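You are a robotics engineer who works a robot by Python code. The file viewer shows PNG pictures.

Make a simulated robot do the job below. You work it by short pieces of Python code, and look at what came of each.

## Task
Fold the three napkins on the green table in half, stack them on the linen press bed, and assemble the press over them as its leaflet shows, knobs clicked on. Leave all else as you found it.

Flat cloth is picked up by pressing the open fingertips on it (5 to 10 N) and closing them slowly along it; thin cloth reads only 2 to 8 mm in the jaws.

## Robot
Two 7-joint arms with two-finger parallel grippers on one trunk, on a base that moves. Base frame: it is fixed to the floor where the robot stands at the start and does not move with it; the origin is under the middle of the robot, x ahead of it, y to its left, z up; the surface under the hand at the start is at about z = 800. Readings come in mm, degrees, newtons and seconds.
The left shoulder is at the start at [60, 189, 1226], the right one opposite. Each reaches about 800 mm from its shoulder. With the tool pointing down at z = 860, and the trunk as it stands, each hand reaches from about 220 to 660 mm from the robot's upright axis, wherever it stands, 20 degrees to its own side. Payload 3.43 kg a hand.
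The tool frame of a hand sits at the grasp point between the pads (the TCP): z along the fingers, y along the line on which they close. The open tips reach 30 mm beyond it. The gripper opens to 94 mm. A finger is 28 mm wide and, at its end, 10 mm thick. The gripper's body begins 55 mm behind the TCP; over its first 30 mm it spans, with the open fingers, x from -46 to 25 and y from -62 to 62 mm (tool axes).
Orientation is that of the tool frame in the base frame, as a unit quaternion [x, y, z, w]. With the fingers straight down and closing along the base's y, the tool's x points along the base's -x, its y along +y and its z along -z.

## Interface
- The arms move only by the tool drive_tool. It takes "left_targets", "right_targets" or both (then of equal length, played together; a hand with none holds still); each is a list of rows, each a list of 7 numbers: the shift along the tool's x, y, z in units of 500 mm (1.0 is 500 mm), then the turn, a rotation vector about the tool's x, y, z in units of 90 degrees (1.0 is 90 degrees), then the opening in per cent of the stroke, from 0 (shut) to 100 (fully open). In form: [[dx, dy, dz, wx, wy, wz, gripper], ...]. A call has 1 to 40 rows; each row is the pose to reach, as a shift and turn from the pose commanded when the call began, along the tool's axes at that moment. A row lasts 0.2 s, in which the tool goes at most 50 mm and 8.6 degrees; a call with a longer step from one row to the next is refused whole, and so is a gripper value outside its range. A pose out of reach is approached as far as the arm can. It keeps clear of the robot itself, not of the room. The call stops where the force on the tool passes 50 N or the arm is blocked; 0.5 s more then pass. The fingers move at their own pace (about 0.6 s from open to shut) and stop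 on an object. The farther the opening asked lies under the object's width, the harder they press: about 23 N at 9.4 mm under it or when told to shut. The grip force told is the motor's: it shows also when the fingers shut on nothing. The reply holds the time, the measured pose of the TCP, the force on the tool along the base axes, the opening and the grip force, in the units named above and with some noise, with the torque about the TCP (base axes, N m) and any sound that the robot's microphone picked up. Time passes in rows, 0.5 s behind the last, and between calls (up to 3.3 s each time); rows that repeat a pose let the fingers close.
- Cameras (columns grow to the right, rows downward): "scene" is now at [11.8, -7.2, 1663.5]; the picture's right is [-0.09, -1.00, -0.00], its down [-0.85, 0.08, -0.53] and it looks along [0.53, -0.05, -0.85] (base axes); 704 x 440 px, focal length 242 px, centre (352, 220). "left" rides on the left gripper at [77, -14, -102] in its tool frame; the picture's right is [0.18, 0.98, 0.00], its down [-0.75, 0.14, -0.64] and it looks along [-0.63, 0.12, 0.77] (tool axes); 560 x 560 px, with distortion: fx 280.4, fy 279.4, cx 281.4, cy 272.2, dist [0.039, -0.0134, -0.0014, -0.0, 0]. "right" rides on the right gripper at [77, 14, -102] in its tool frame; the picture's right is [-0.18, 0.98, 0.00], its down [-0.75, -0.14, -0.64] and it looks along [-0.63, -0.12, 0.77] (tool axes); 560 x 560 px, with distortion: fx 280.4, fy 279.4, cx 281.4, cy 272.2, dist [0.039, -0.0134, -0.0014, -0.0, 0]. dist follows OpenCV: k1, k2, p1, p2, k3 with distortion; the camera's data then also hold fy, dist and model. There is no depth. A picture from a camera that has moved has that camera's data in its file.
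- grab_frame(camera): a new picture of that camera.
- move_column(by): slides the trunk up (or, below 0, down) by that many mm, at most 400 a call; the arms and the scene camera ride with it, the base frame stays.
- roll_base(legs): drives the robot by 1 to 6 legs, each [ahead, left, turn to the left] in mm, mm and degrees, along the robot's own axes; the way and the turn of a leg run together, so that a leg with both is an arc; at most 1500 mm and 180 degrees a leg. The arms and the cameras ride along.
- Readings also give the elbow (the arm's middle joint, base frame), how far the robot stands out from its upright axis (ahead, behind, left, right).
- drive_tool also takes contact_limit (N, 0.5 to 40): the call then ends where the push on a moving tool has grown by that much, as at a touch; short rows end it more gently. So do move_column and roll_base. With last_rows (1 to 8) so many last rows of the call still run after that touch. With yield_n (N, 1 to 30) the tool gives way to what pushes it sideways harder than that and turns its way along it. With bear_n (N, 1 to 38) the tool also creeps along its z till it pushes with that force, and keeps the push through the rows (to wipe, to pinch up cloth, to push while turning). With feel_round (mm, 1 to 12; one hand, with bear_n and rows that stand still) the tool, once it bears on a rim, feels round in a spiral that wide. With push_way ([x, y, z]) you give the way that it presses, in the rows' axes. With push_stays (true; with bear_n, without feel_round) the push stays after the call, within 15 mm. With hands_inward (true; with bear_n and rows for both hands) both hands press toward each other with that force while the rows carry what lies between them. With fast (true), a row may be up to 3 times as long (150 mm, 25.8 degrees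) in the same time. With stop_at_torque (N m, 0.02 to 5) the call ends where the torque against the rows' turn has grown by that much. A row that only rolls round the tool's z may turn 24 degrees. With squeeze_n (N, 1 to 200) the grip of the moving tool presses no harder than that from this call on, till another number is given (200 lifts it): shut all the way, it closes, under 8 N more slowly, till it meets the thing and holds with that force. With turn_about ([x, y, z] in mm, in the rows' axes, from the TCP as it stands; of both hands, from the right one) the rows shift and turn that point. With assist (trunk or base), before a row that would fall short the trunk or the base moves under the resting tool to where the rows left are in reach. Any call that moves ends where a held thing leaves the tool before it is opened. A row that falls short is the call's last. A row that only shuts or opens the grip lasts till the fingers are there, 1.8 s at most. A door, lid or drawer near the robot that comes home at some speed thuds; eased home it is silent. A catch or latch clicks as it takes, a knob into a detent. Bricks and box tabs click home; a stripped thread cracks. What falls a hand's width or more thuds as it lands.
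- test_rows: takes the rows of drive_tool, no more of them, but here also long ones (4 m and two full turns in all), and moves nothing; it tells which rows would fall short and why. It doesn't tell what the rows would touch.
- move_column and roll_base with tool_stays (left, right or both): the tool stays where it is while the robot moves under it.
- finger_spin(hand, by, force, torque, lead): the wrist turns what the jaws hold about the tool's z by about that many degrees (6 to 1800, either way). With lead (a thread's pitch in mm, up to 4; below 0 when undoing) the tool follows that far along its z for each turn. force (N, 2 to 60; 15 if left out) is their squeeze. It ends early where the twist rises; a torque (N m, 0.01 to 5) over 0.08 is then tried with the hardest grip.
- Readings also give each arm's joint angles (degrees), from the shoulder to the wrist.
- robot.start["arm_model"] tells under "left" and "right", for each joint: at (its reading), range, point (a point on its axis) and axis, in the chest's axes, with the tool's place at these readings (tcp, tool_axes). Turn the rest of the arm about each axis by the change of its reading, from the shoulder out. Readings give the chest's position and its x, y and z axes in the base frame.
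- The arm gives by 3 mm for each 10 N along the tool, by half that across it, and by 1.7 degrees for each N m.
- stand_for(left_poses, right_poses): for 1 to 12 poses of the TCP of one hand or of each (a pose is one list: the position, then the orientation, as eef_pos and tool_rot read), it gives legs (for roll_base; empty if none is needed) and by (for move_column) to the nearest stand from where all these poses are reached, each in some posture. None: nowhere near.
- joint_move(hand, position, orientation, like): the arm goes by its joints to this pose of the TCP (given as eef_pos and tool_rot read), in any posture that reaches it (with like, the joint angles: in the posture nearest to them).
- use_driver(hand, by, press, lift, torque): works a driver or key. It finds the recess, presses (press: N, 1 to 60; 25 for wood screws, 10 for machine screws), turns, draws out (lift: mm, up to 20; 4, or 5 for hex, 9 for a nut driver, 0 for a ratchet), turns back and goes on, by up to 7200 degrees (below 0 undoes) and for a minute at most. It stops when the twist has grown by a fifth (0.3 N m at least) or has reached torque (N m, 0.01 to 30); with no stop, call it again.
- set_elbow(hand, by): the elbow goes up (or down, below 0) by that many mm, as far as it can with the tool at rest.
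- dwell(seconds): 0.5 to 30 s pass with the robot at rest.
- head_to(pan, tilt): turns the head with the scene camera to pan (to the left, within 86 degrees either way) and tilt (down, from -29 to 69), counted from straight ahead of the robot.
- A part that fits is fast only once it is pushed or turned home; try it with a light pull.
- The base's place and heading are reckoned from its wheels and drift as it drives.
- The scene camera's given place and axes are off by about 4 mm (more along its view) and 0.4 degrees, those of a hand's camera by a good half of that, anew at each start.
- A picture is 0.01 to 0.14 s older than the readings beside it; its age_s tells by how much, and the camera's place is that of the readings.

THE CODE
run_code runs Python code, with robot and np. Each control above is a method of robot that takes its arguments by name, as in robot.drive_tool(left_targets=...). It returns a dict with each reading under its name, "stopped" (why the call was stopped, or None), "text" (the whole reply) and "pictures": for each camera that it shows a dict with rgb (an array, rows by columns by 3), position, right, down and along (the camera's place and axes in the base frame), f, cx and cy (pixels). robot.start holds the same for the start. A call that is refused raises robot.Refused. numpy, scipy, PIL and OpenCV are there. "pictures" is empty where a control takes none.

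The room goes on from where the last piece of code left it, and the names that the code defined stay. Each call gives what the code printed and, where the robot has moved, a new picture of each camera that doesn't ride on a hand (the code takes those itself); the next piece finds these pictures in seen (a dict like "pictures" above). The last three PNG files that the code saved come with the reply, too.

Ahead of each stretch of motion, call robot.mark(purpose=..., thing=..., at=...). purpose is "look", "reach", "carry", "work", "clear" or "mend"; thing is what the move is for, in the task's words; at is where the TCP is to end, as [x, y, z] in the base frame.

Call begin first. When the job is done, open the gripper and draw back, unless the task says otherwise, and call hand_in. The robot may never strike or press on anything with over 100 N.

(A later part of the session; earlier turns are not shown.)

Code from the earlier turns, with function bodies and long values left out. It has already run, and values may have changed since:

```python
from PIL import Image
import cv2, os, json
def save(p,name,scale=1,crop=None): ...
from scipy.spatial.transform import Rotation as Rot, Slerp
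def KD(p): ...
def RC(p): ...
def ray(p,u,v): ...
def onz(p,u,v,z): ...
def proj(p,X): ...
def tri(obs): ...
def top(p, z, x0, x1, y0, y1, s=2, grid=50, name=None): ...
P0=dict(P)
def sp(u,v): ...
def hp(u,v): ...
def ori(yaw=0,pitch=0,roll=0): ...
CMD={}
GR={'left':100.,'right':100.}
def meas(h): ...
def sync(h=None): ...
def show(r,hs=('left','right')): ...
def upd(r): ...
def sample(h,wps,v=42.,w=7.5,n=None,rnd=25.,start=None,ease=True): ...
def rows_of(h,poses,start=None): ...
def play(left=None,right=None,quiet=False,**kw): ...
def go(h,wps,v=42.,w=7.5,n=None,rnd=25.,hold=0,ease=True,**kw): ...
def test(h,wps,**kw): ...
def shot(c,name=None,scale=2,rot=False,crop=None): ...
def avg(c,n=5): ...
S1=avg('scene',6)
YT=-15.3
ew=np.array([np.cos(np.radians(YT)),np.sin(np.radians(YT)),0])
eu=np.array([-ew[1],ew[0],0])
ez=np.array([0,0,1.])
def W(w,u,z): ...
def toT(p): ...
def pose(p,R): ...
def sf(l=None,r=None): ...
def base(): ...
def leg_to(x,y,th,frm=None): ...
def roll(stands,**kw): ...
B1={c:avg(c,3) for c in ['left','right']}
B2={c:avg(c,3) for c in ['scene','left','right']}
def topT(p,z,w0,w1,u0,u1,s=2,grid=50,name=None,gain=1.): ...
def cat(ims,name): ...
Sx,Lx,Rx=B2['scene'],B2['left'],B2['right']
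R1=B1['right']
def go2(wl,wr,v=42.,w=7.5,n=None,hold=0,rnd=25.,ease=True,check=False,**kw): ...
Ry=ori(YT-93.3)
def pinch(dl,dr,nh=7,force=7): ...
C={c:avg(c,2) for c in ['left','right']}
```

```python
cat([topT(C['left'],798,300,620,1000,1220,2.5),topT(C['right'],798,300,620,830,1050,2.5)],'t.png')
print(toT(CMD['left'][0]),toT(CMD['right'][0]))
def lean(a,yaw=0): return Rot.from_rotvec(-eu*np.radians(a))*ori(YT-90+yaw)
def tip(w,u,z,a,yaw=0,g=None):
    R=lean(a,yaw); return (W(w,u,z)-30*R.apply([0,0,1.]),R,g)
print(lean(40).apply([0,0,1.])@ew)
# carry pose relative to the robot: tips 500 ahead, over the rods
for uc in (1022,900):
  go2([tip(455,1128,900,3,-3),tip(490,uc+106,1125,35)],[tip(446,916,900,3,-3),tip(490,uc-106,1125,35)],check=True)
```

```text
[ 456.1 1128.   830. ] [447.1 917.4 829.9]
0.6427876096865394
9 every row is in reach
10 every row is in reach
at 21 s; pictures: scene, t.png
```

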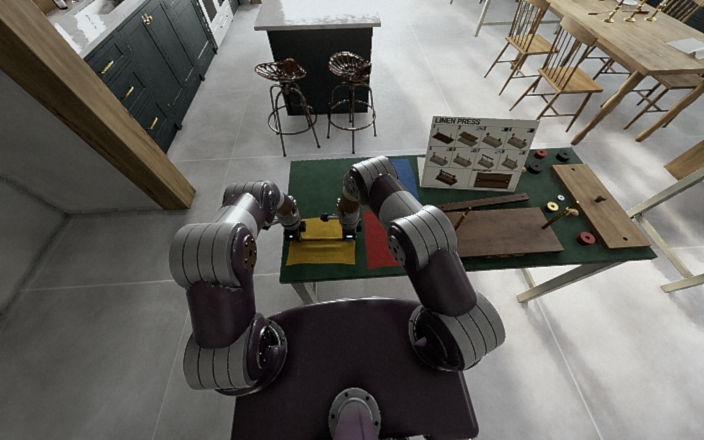

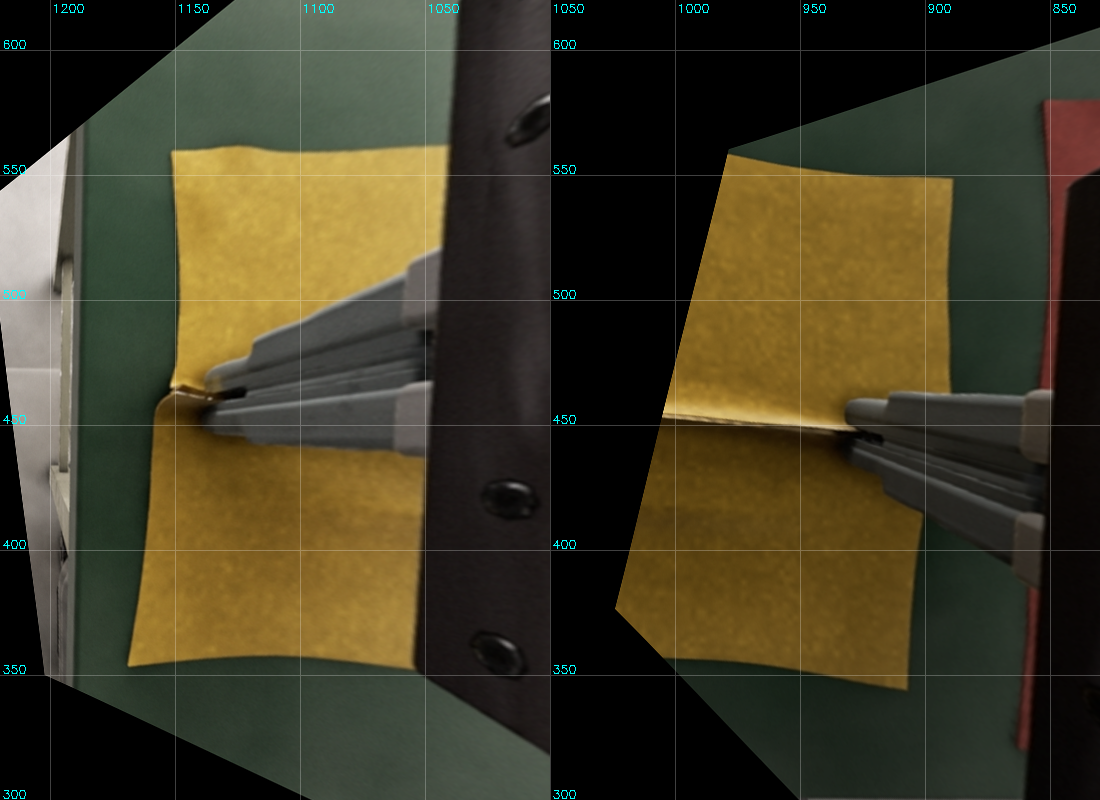

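```python
dw,du=14,370
def two(w,uc,z,a,g=None,hs=105.5,yaw=0,dw_=0):
    s=np.sin(np.radians(yaw))
    return tip(w-s*hs,uc+hs,z,a,yaw,g),tip(w+s*hs,uc-hs,z,a,yaw,g)
def path2(items,**kw):
    L_=[i[0] for i in items];R_=[i[1] for i in items]
    return go2(L_,R_,**kw)
path2([two(452,1022,900,3,yaw=-2.4),two(480,344+du,1125,35),two(525+dw,344+du,935,35),two(384+dw,344+du,826,48),two(350+dw,344+du,860,48),two(400+dw,400+du,1040,20),two(440+dw,743+du,1040,0),two(440+dw,743+du,800,0)],check=True,v=50,w=8.5)
```

```text
36 every row is in reach
at 21 s; pictures: scene
```

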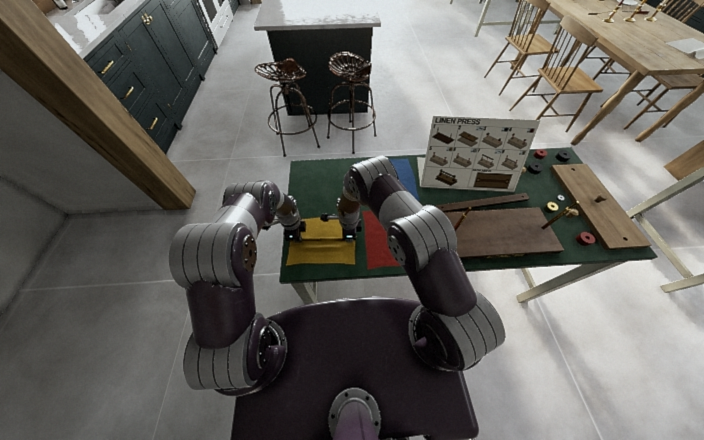

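```python
robot.mark(purpose='work',thing='yellow napkin',at=two(495,714,1125,35)[0][0].tolist())
path2([two(451.6,1022.7,925,3,yaw=-2.4),two(495,714,1125,35)],v=28,rnd=40)
C={c:avg(c,2) for c in ['left','right']}
save(C['left'],'l.png',1.5);save(C['right'],'r.png',1.5)
shot('scene','s.png',6,crop=(300,140,540,290));
```

```text
t 26.1 stopped: None
  left [ 676.5  665.4 1147.9] ypr [-105.2    0.3   35.1] F [0.2, 0.5, -1.1] T [-0.05, -0.07, -0.07] w 2.6 g 22.3 q [-45, 11, 57, 49, -37, 42, -22]
  right [ 622.1  459.8 1146.4] ypr [-105.4    0.1   34.4] F [-0.5, 0.3, -0.1] T [-0.03, -0.03, 0.0] w 2.6 g 23.0 q [26, 1, 39, 95, 48, 19, 23]
  | left joints allow a turn about the tool's z of: [160.0, -200.0]
  | right joints allow a turn about the tool's z of: [170.0, -210.0]
at 26 s; pictures: scene, l.png, r.png, s.png
```

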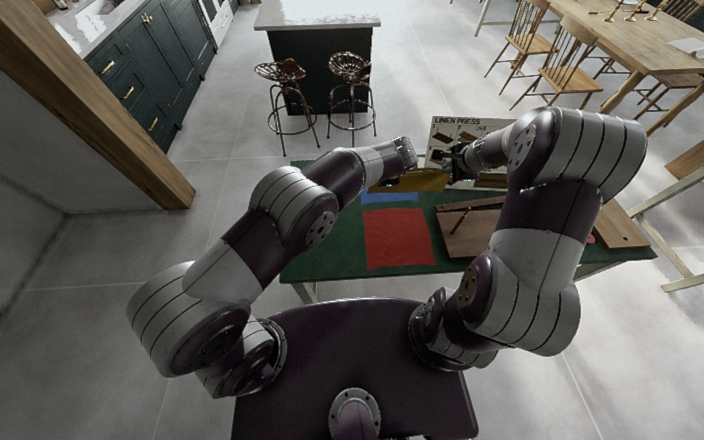

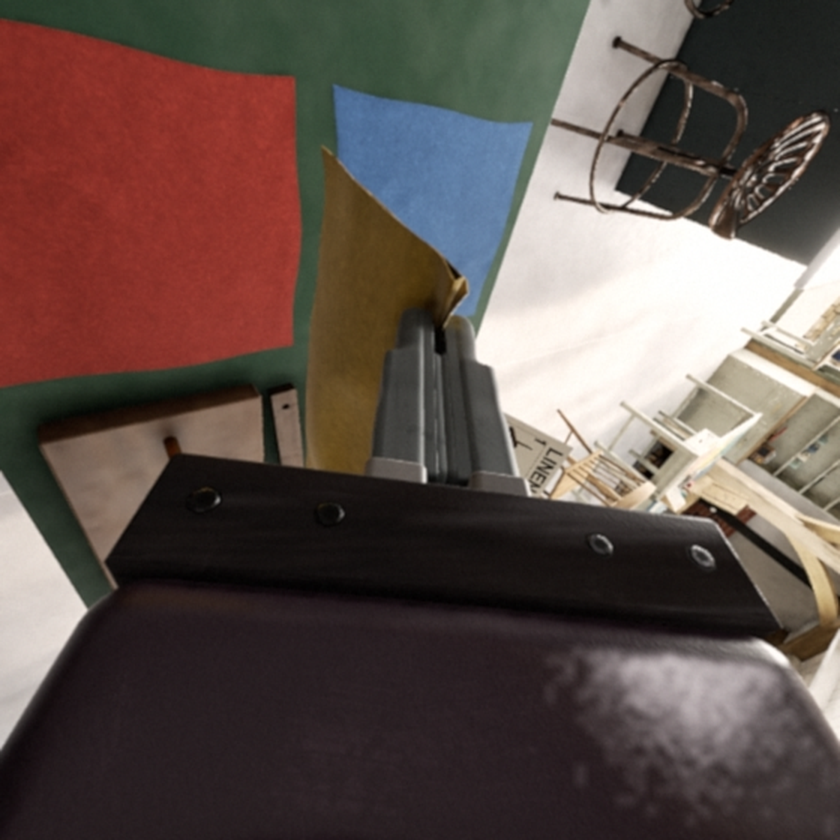

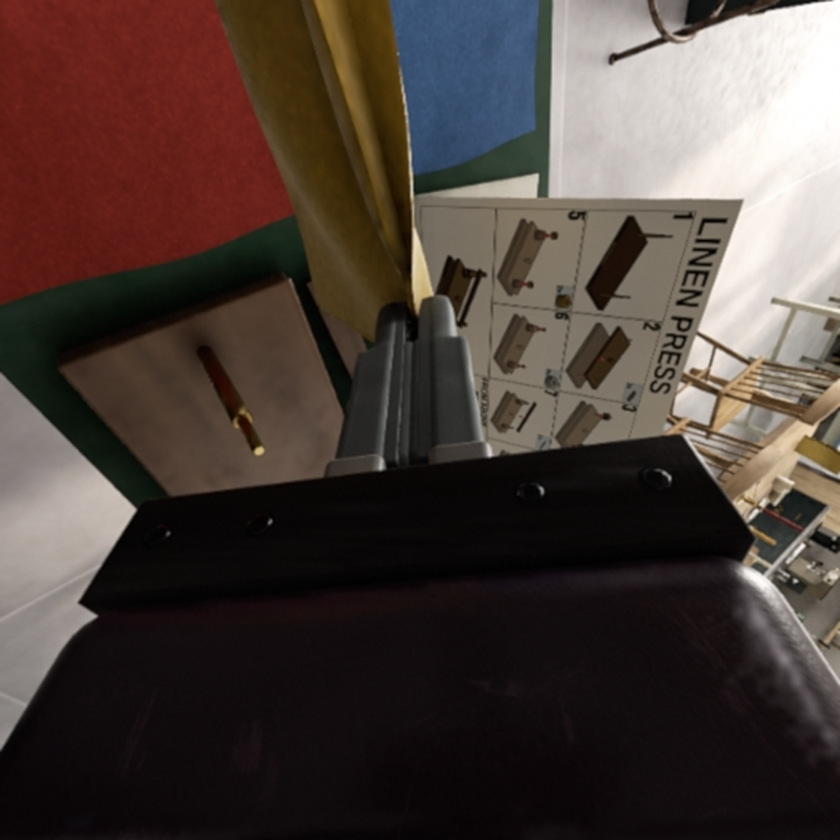

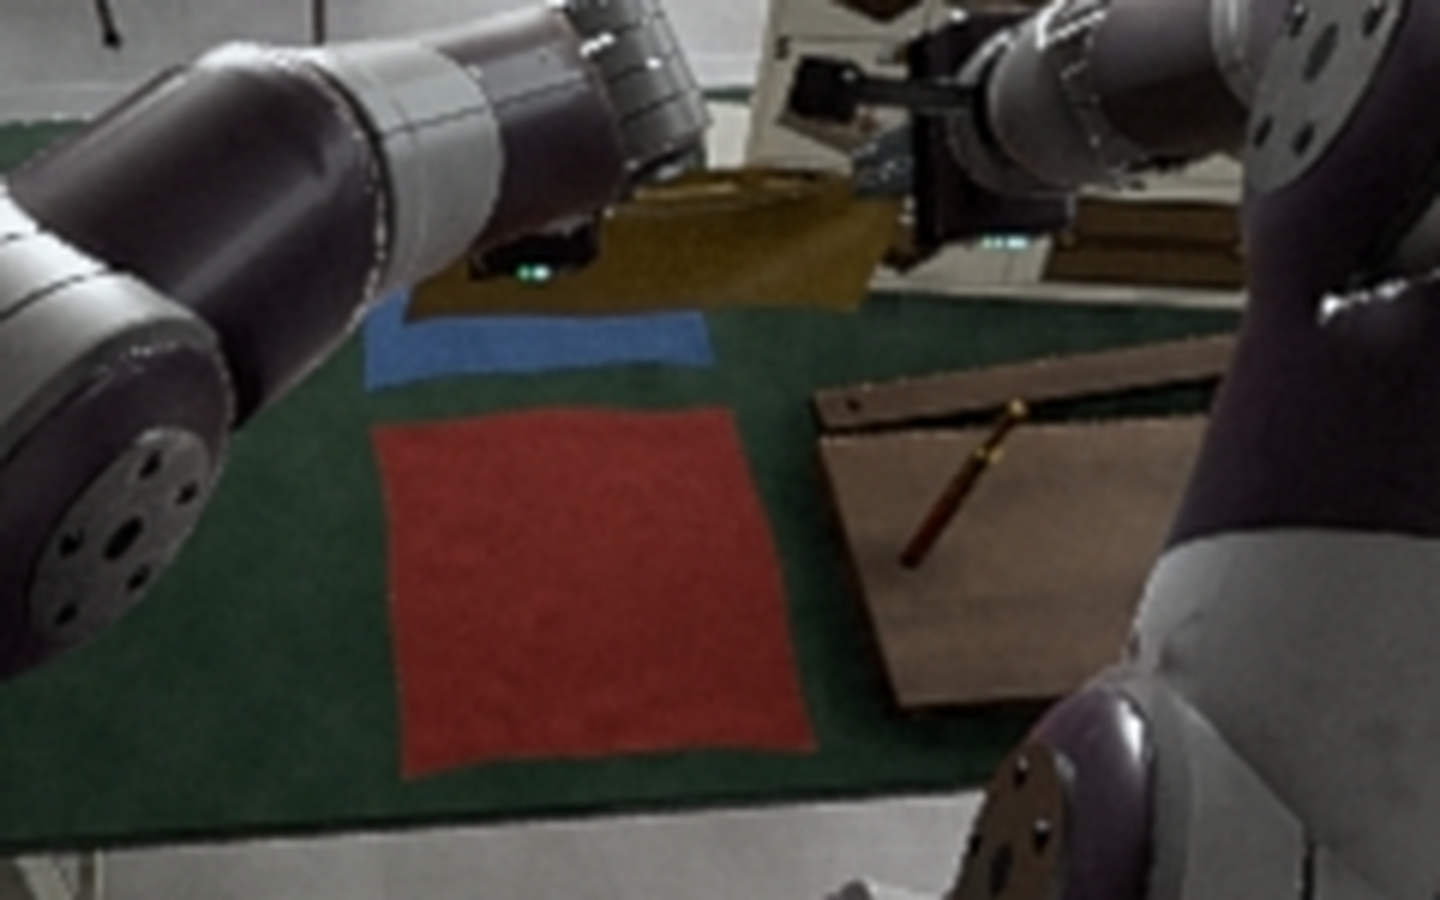

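```python
robot.mark(purpose='carry',thing='yellow napkin',at=two(485,334,1125,35)[0][0].tolist())
roll([(-28,568)])
C={c:avg(c,3) for c in ['scene','left','right']}
save(C['left'],'l.png',1.5);save(C['right'],'r.png',1.5)
cat([topT(C[c],819,260,640,80,620,1.1) for c in C],'t.png')
print(toT(CMD['left'][0]),toT(CMD['right'][0]))
```

```text
t 28.4 stopped: None
  left [ 563.4  293.8 1147.9] ypr [-105.8    0.2   35. ] F [0.0, 0.1, -1.1] T [-0.03, -0.08, -0.05] w 2.6 g 22.0 q [-45, 10, 58, 50, -37, 42, -22]
  right [ 506.8   89.  1145.4] ypr [-105.8    0.    34.5] F [-0.3, 0.1, -0.2] T [-0.04, -0.01, 0.01] w 2.6 g 23.2 q [26, 1, 39, 95, 47, 19, 23]
base T [-31.7 562.8   0. ] 0.5 out [520.0, 240.0, 280.0, 390.0] chest [122.9, 545.7, 1226.2]
[ 465.9  432.1 1147.9] [ 465.4  219.6 1145.4]
at 29 s; pictures: scene, l.png, r.png, t.png
```

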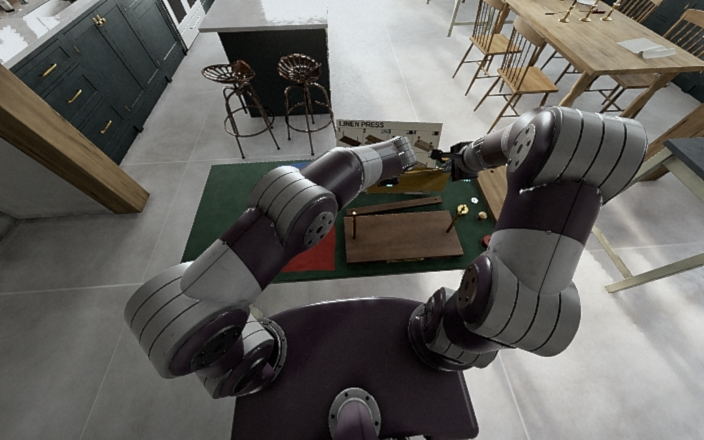

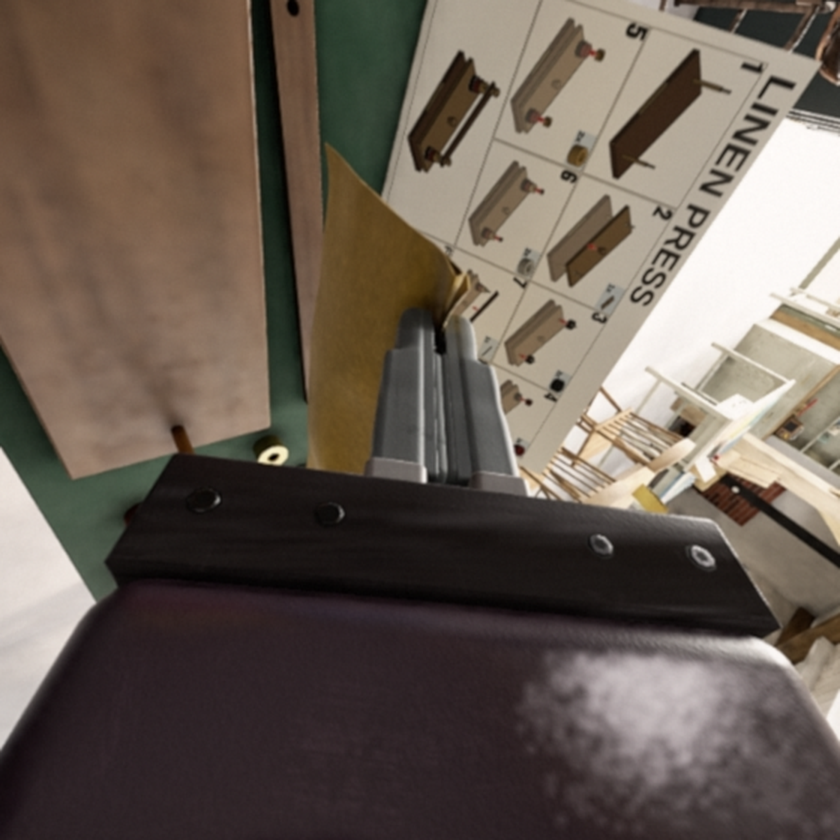

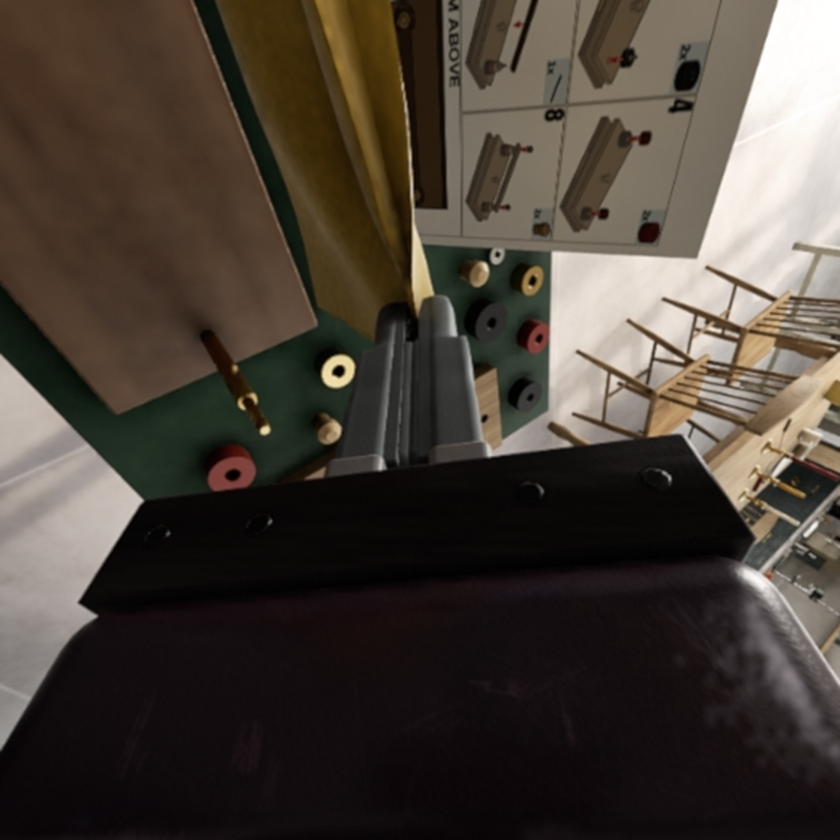

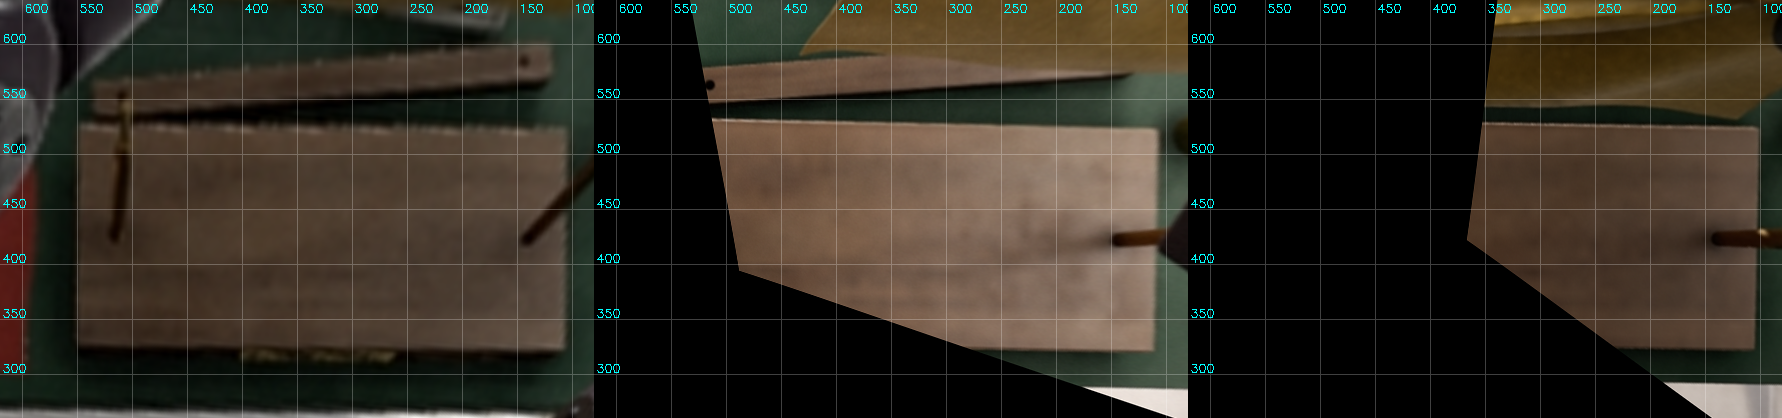

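```python
def lay_paths(wc,uc,zb,yaw=0,hs=105.5):
    f=lambda w,z,a,g=None: two(wc+w,uc,zb+z,a,g,hs=hs,yaw=yaw)
    down=[f(75,168,55),f(73,116,55)]
    drag=[f(56,84,55),f(-8,22,55),f(-35,12,55)]
    return down,drag,f
down,drag,f=lay_paths(424.5,327.5,820,-0.5)
path2(down+drag+[f(-80,40,55)],check=True)
```

```text
11 left hand would fall short: row 10, 11 (row 10: the arm would meet the robot's body; short by 12.0 mm and 0.0 degrees; the last pose is in reach with the trunk moved by -200.0 mm; with assist the robot looks for a place from which the rows are in reach)
right hand would fall short: row 10, 11 (row 10: joint 3, 6 at its end (1 is at the shoulder); short by 25.0 mm and 0.0 degrees; another posture of the arm reaches the last pose; with assist the robot looks for a place from which the rows are in reach)
at 29 s; pictures: scene
```

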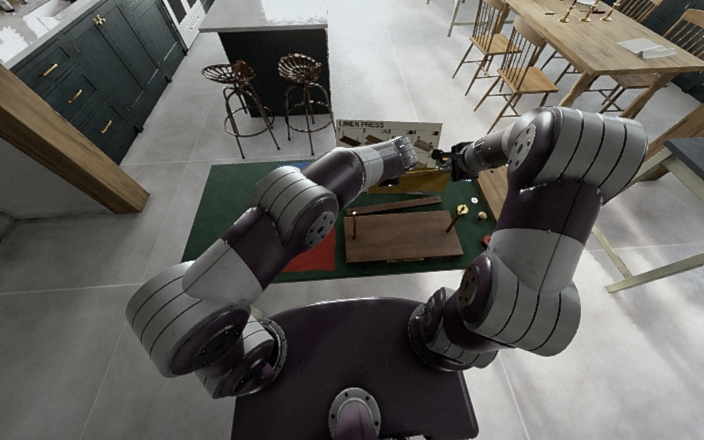

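```python
def lay_paths(wc,uc,zb,yaw=0,hs=105.5,ae=46):
    f=lambda w,z,a,g=None: two(wc+w,uc,zb+z,a,g,hs=hs,yaw=yaw)
    down=[f(75,168,55),f(73,116,55)]
    drag=[f(56,84,54),f(-8,22,ae+2),f(-35,11,ae)]
    return down,drag,f
down,drag,f=lay_paths(424.5,327.5,820,-0.5)
path2(down+drag+[f(-72,26,44),f(-75,70,35)],check=True,v=25)
```

```text
19 every row is in reach
at 29 s; pictures: scene
```

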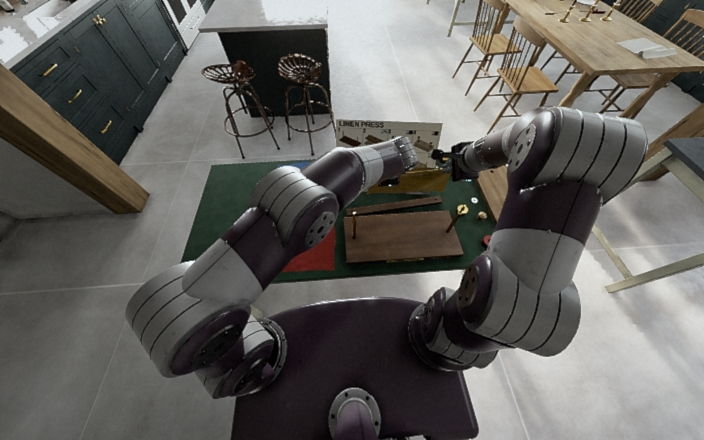

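```python
robot.mark(purpose='carry',thing='yellow napkin',at=drag[-1][0][0].tolist())
path2(down,v=25,w=5,rnd=15)
C={c:avg(c,2) for c in ['scene','left','right']}
save(C['left'],'l.png',1.5);save(C['right'],'r.png',1.5)
save(C['scene'],'s.png',8,(320,170,490,290))
```

```text
t 31.5 stopped: None
  left [571.5 294.6 953.1] ypr [-105.4   -0.4   54.9] F [1.0, 1.4, -1.8] T [-0.11, -0.13, -0.24] w 2.6 g 22.1 q [-50, 34, 80, 26, -94, 39, 39]
  right [513.7  91.6 954.5] ypr [-105.5   -0.5   54.8] F [-1.0, 0.1, 0.3] T [-0.01, -0.01, 0.02] w 2.6 g 23.0 q [30, 10, 92, 56, 138, 37, -72]
  | left joints allow a turn about the tool's z of: [240.0, -140.0]
  | right joints allow a turn about the tool's z of: [260.0, -100.0]
at 32 s; pictures: scene, l.png, r.png, s.png
```

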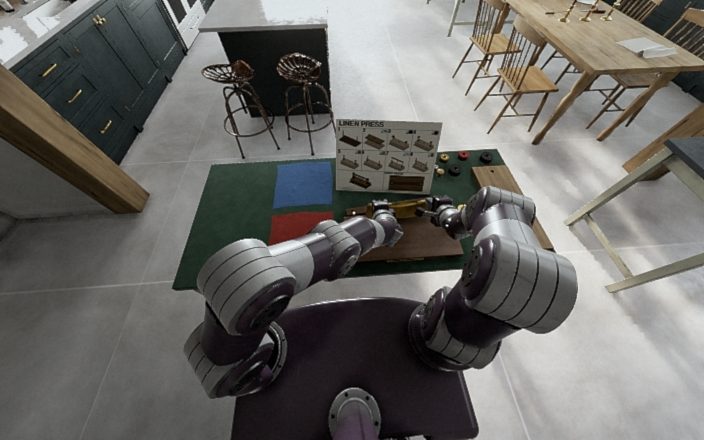

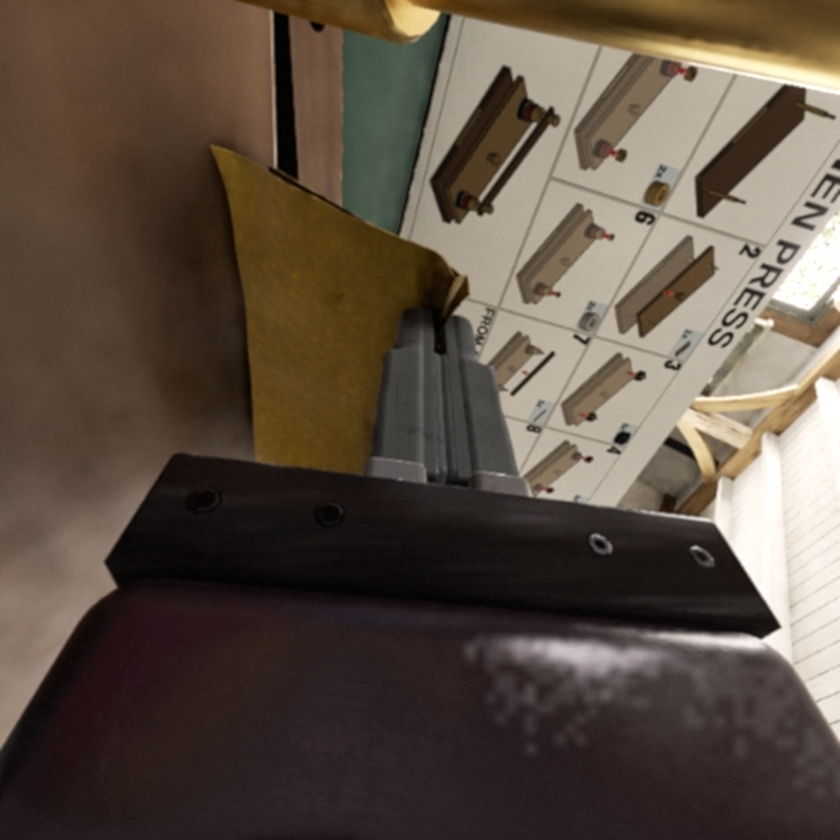

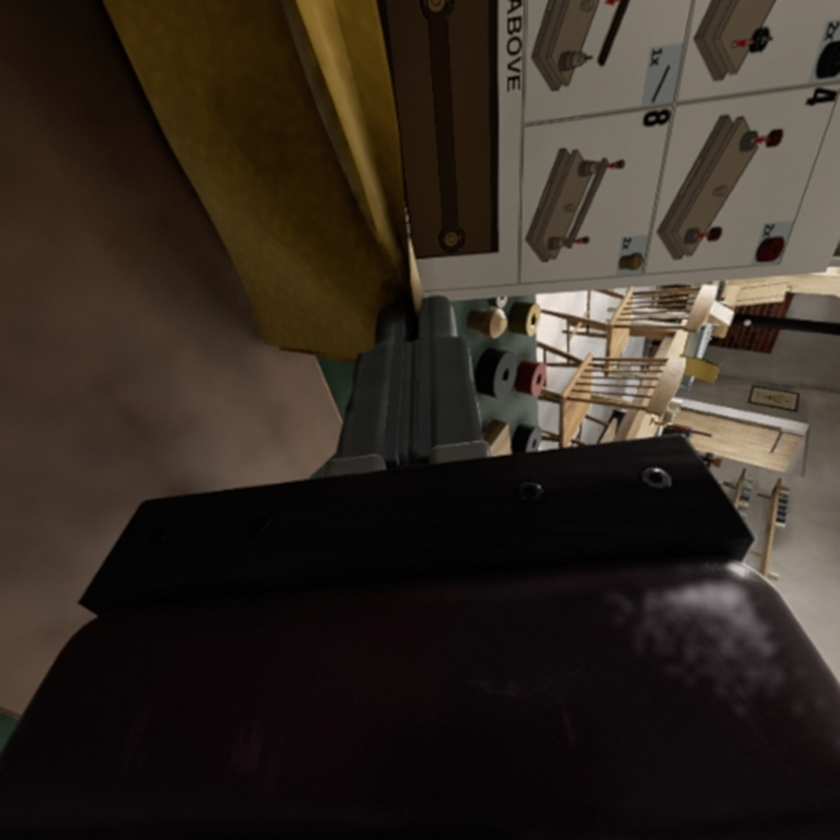

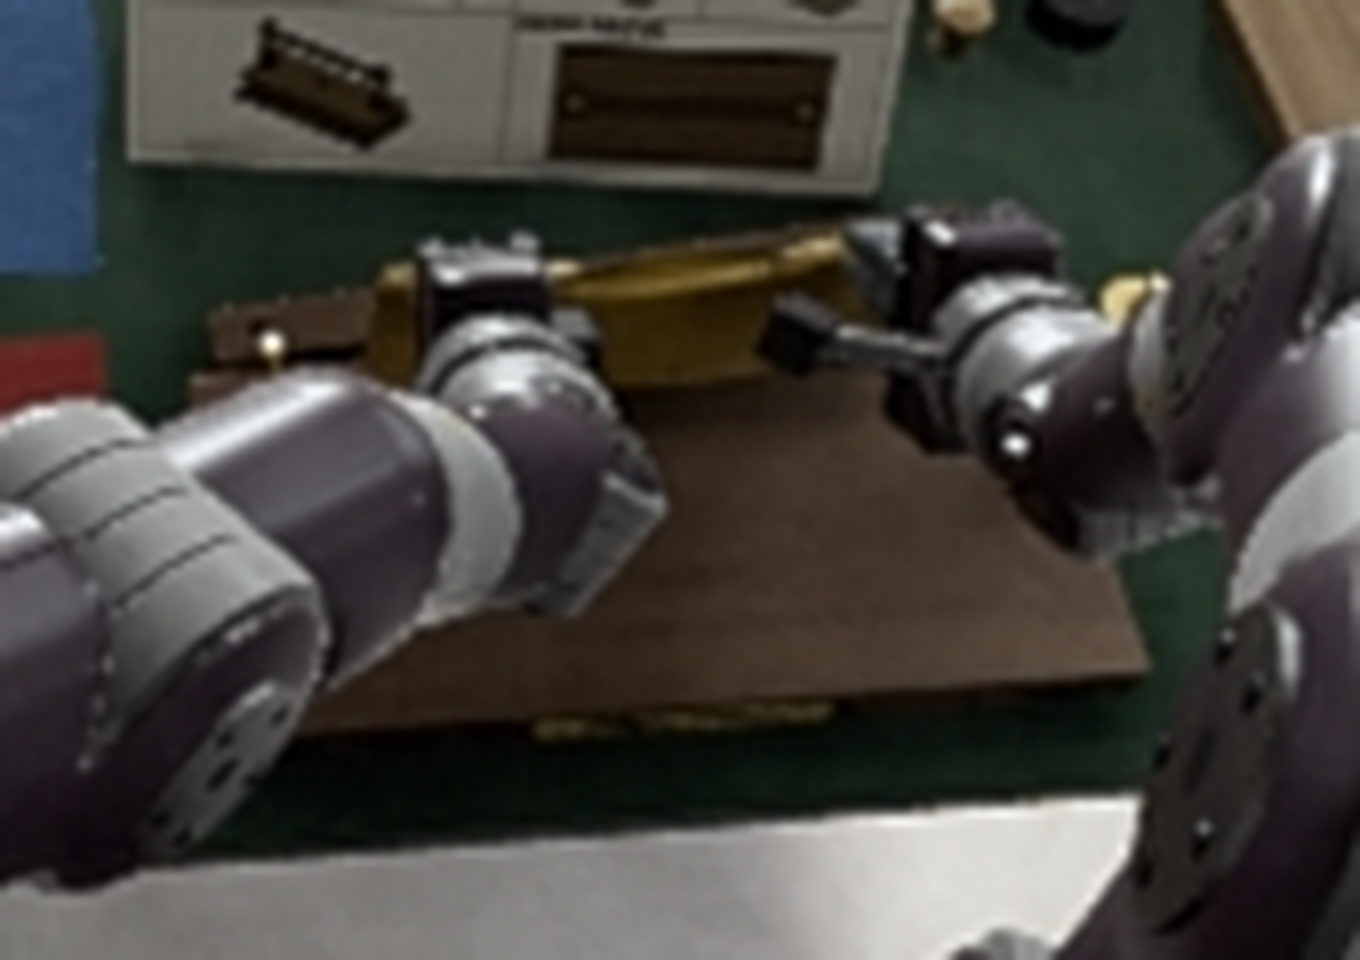

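```python
def onu(p,u_,v_,u):
    o,d=ray(p,u_,v_);return toT(o+d*(u-o@eu)/(d@eu))
for u in (452,458,464,470): print('L',onu(C['left'],211/1.5,144/1.5,u))
for u in (190,196,202): print('R',onu(C['right'],263/1.5,344/1.5,u))
print(toT(tri([(C['right'],263/1.5,344/1.5),(C['scene'],320+850/8,170+358/8)])[0]))
path2(drag+[f(-72,26,44),f(-75,70,35),f(-50,220,10),two(420,743-15,1040,0),two(440,743-15,810,0)],check=True,v=35)
```

```text
L [546.8 452.  752.8]
L [530.3 458.  777.6]
L [513.8 464.  802.4]
L [497.3 470.  827.2]
R [506.2 190.  804.6]
R [500.3 196.  816.6]
R [494.4 202.  828.6]
[471.  225.8 874.8]
31 every row is in reach
at 32 s; pictures: scene
```

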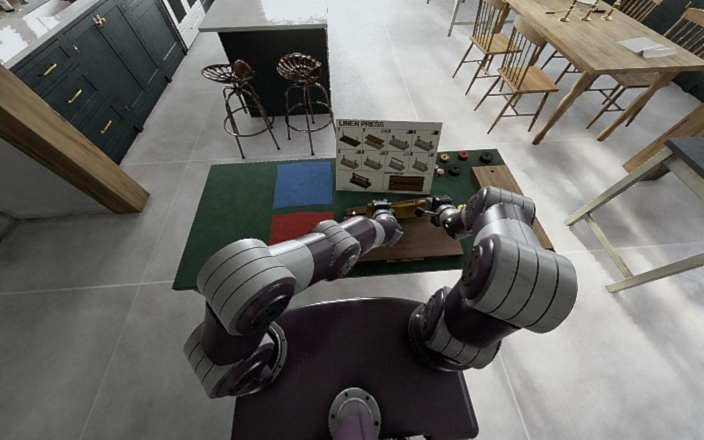

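```python
drag=[f(52,90,54),f(-12,26,48),f(-40,11,46)]
path2(drag,v=14,w=3,rnd=10)
C={c:avg(c,2) for c in ['scene','left','right']}
save(C['left'],'l.png',1.5);save(C['right'],'r.png',1.5)
cat([topT(C[c],822,300,560,120,540,1.3) for c in C],'t.png')
```

```text
!! off left [ 6.1 -0.7  5.2]
!! off right [ 5.9 -0.3  6.3]
t 34.7 stopped: None
  left [471.3 320.9 857. ] ypr [-105.7   -0.3   47.4] F [14.8, -1.3, 12.4] T [-0.13, -0.73, -0.23] w 2.2 g 21.9 q [-60, 44, 86, 23, -91, 40, 50]
  right [413.6 118.3 858.1] ypr [-105.3    0.2   47.5] F [11.1, -0.8, 16.4] T [-0.1, -0.56, 0.08] w 2.6 g 23.1 q [40, 29, 86, 65, 140, 48, -91]
  | left joints allow a turn about the tool's z of: [250.0, -130.0]
  | right joints allow a turn about the tool's z of: [270.0, -80.0]
at 35 s; pictures: scene, l.png, r.png, t.png
```

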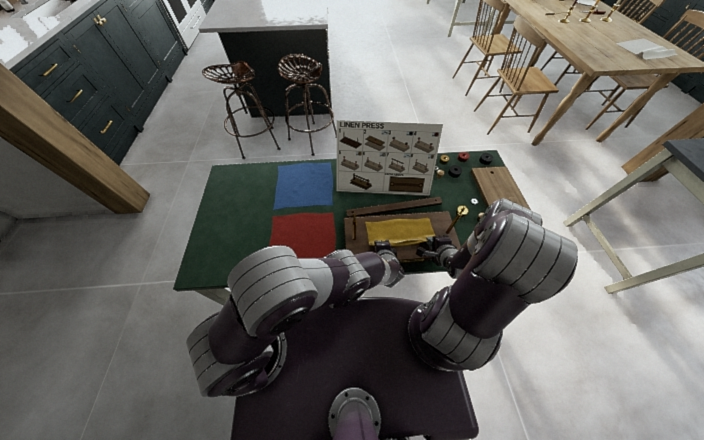

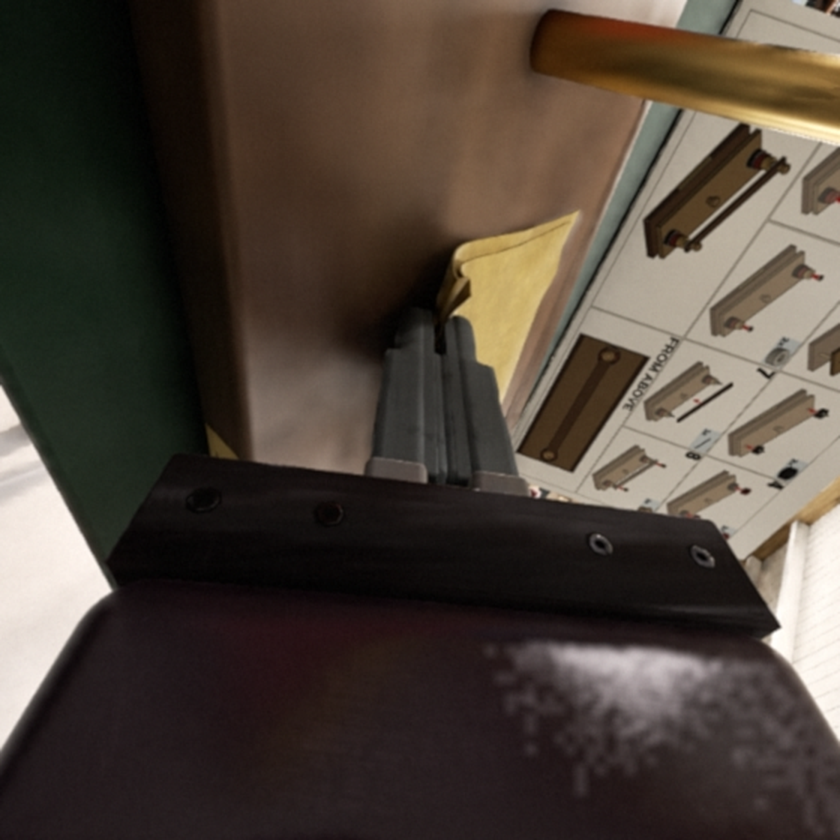

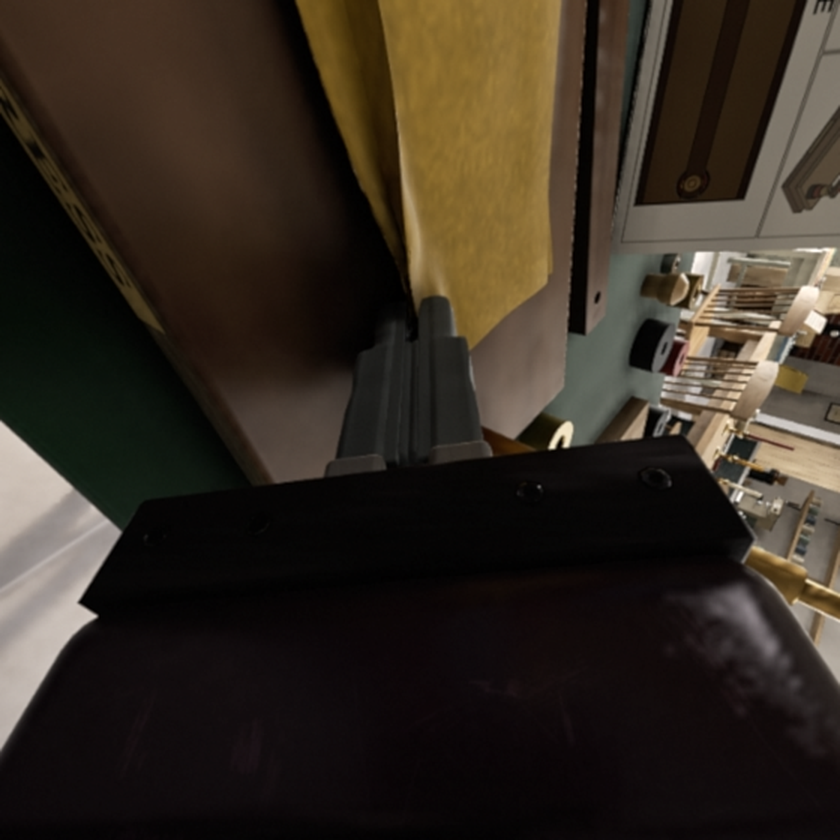

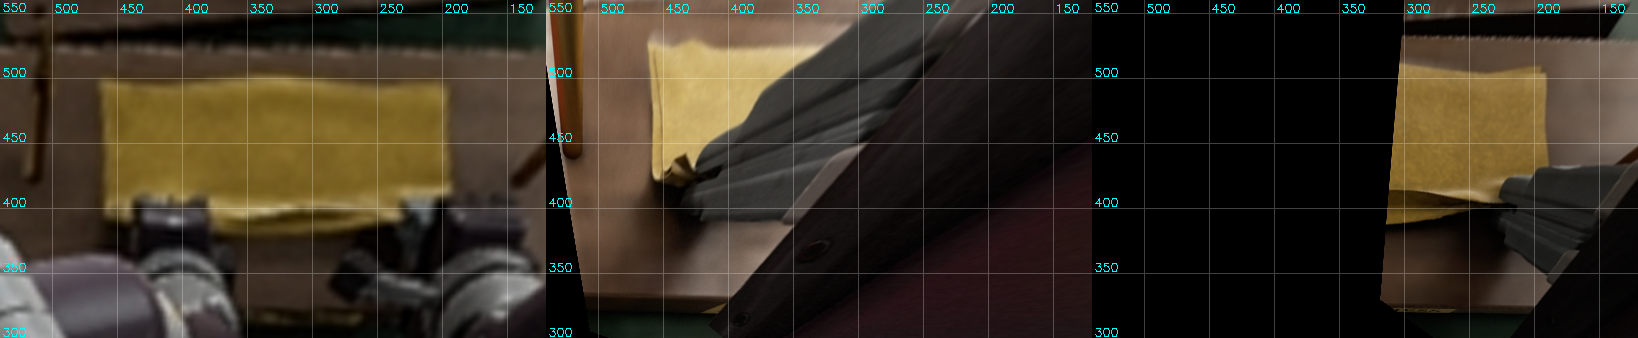

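```python
CMD['left']=drag[-1][0][:2];CMD['right']=drag[-1][1][:2]
robot.mark(purpose='clear',thing='yellow napkin',at=f(-75,70,35)[0][0].tolist())
seq=[f(-38,21,46,0),f(-38,27,46,22),f(-38,27,46,22),f(-44,28,46,22),f(-56,31,45,22),f(-68,36,44,22),f(-75,50,41,28),f(-75,75,35,40)]
play([q[0] for q in seq],[q[1] for q in seq])
C={c:avg(c,2) for c in ['scene','left','right']}
save(C['left'],'l.png',1.5);save(C['right'],'r.png',1.5)
cat([topT(C[c],828,300,560,120,540,1.3) for c in C],'t.png')
```

```text
t 37.5 stopped: None
  left [435.6 331.8 919.5] ypr [-105.8   -0.2   35.3] F [0.4, 0.6, -1.1] T [-0.06, -0.08, -0.08] w 37.4 g 0.1 q [-60, 20, 85, 45, -72, 32, 34]
  right [379.2 129.2 921.1] ypr [-106.    -0.    35.2] F [-0.6, -0.2, 0.5] T [0.0, -0.03, 0.02] w 37.1 g 0.0 q [40, 7, 81, 88, 137, 32, -85]
  | left joints allow a turn about the tool's z of: [240.0, -150.0]
  | right joints allow a turn about the tool's z of: [270.0, -100.0]
at 38 s; pictures: scene, l.png, r.png, t.png
```

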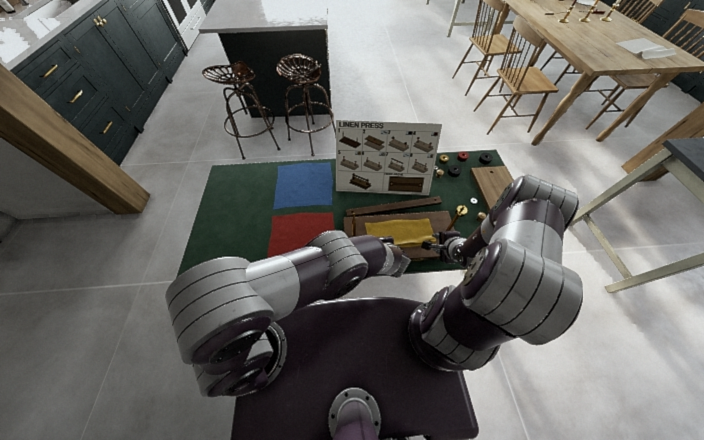

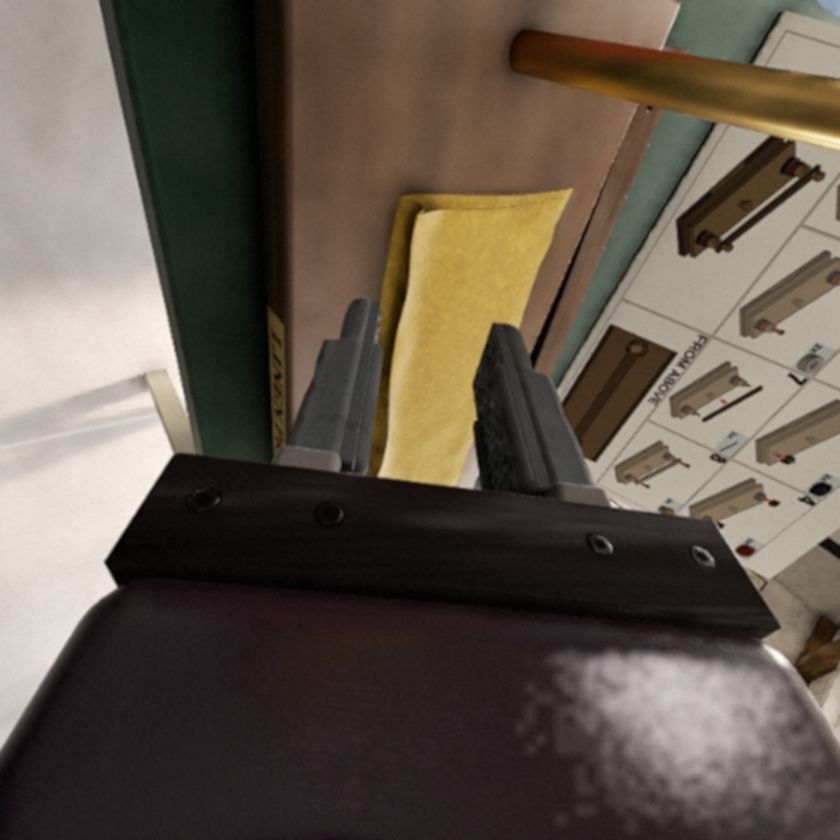

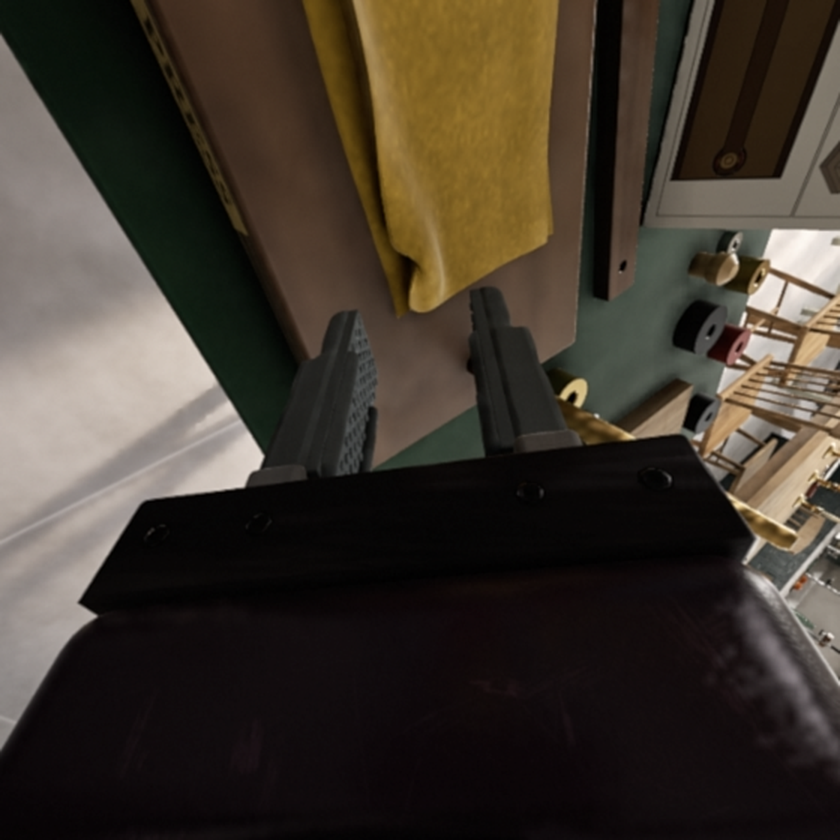

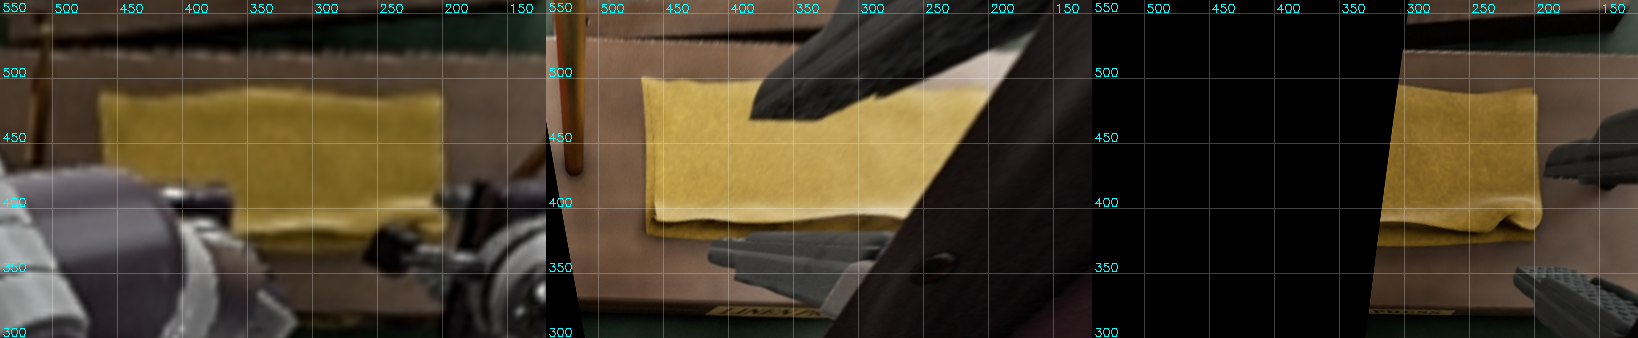

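```python
topT(C['scene'],799,260,920,440,1000,1.6,name='t.png')
go_red=[two(360,420,925,30,36),two(365,690,935,26,36),two(442,726,900,0,36)]
path2(go_red,check=True)
```

```text
14 left hand would fall short: row 9, 10, 11, 13, 14 (row 9: joint 2, 5 at its end (1 is at the shoulder); short by 31.0 mm and 1.0 degrees; another posture of the arm reaches the last pose; with assist the robot looks for a place from which the rows are in reach)
right hand would fall short: row 4, 5, 6, 7, 8, 9, 10, 11, 12, 13, 14 (row 4: joint 2, 5 at its end (1 is at the shoulder); short by 10.0 mm and 0.0 degrees; the last pose is in reach with the trunk moved by -50.0 mm; with assist the robot looks for a place from which the rows are in reach)
at 38 s; pictures: scene, t.png
```

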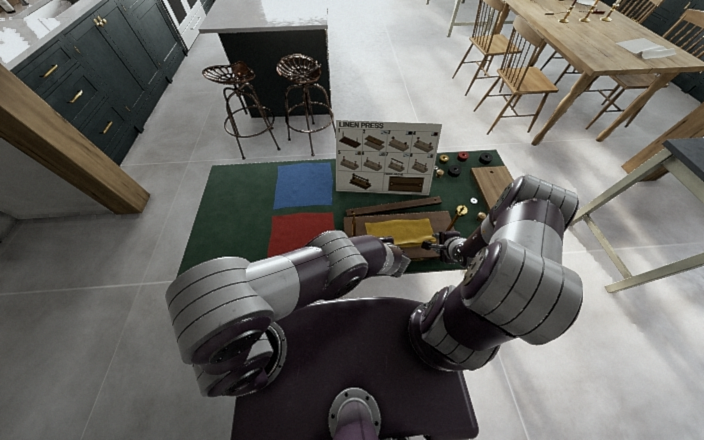

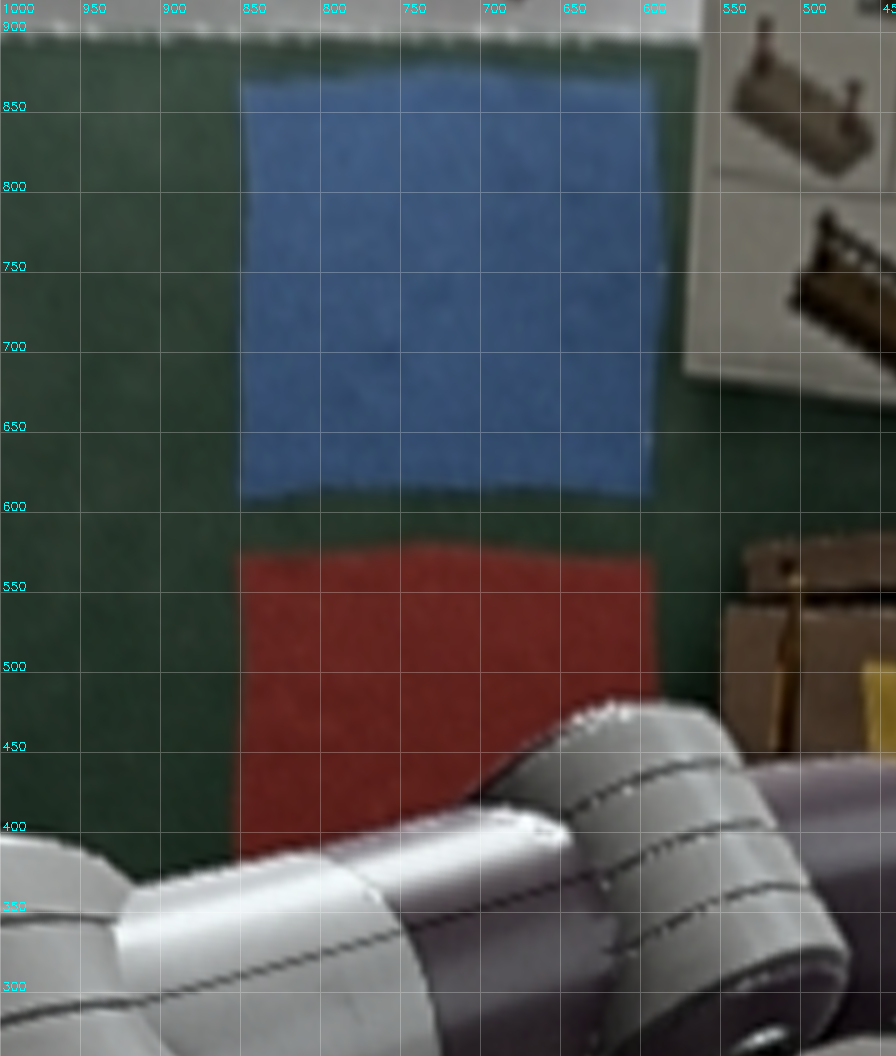

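```python
go_red=[two(385,340,1030,8,36),two(425,700,1035,0,36),two(444,722,960,0,36),two(444,722,900,0,36)]
path2(go_red,check=True,rnd=30)
```

```text
17 every row is in reach
at 38 s; pictures: scene
```

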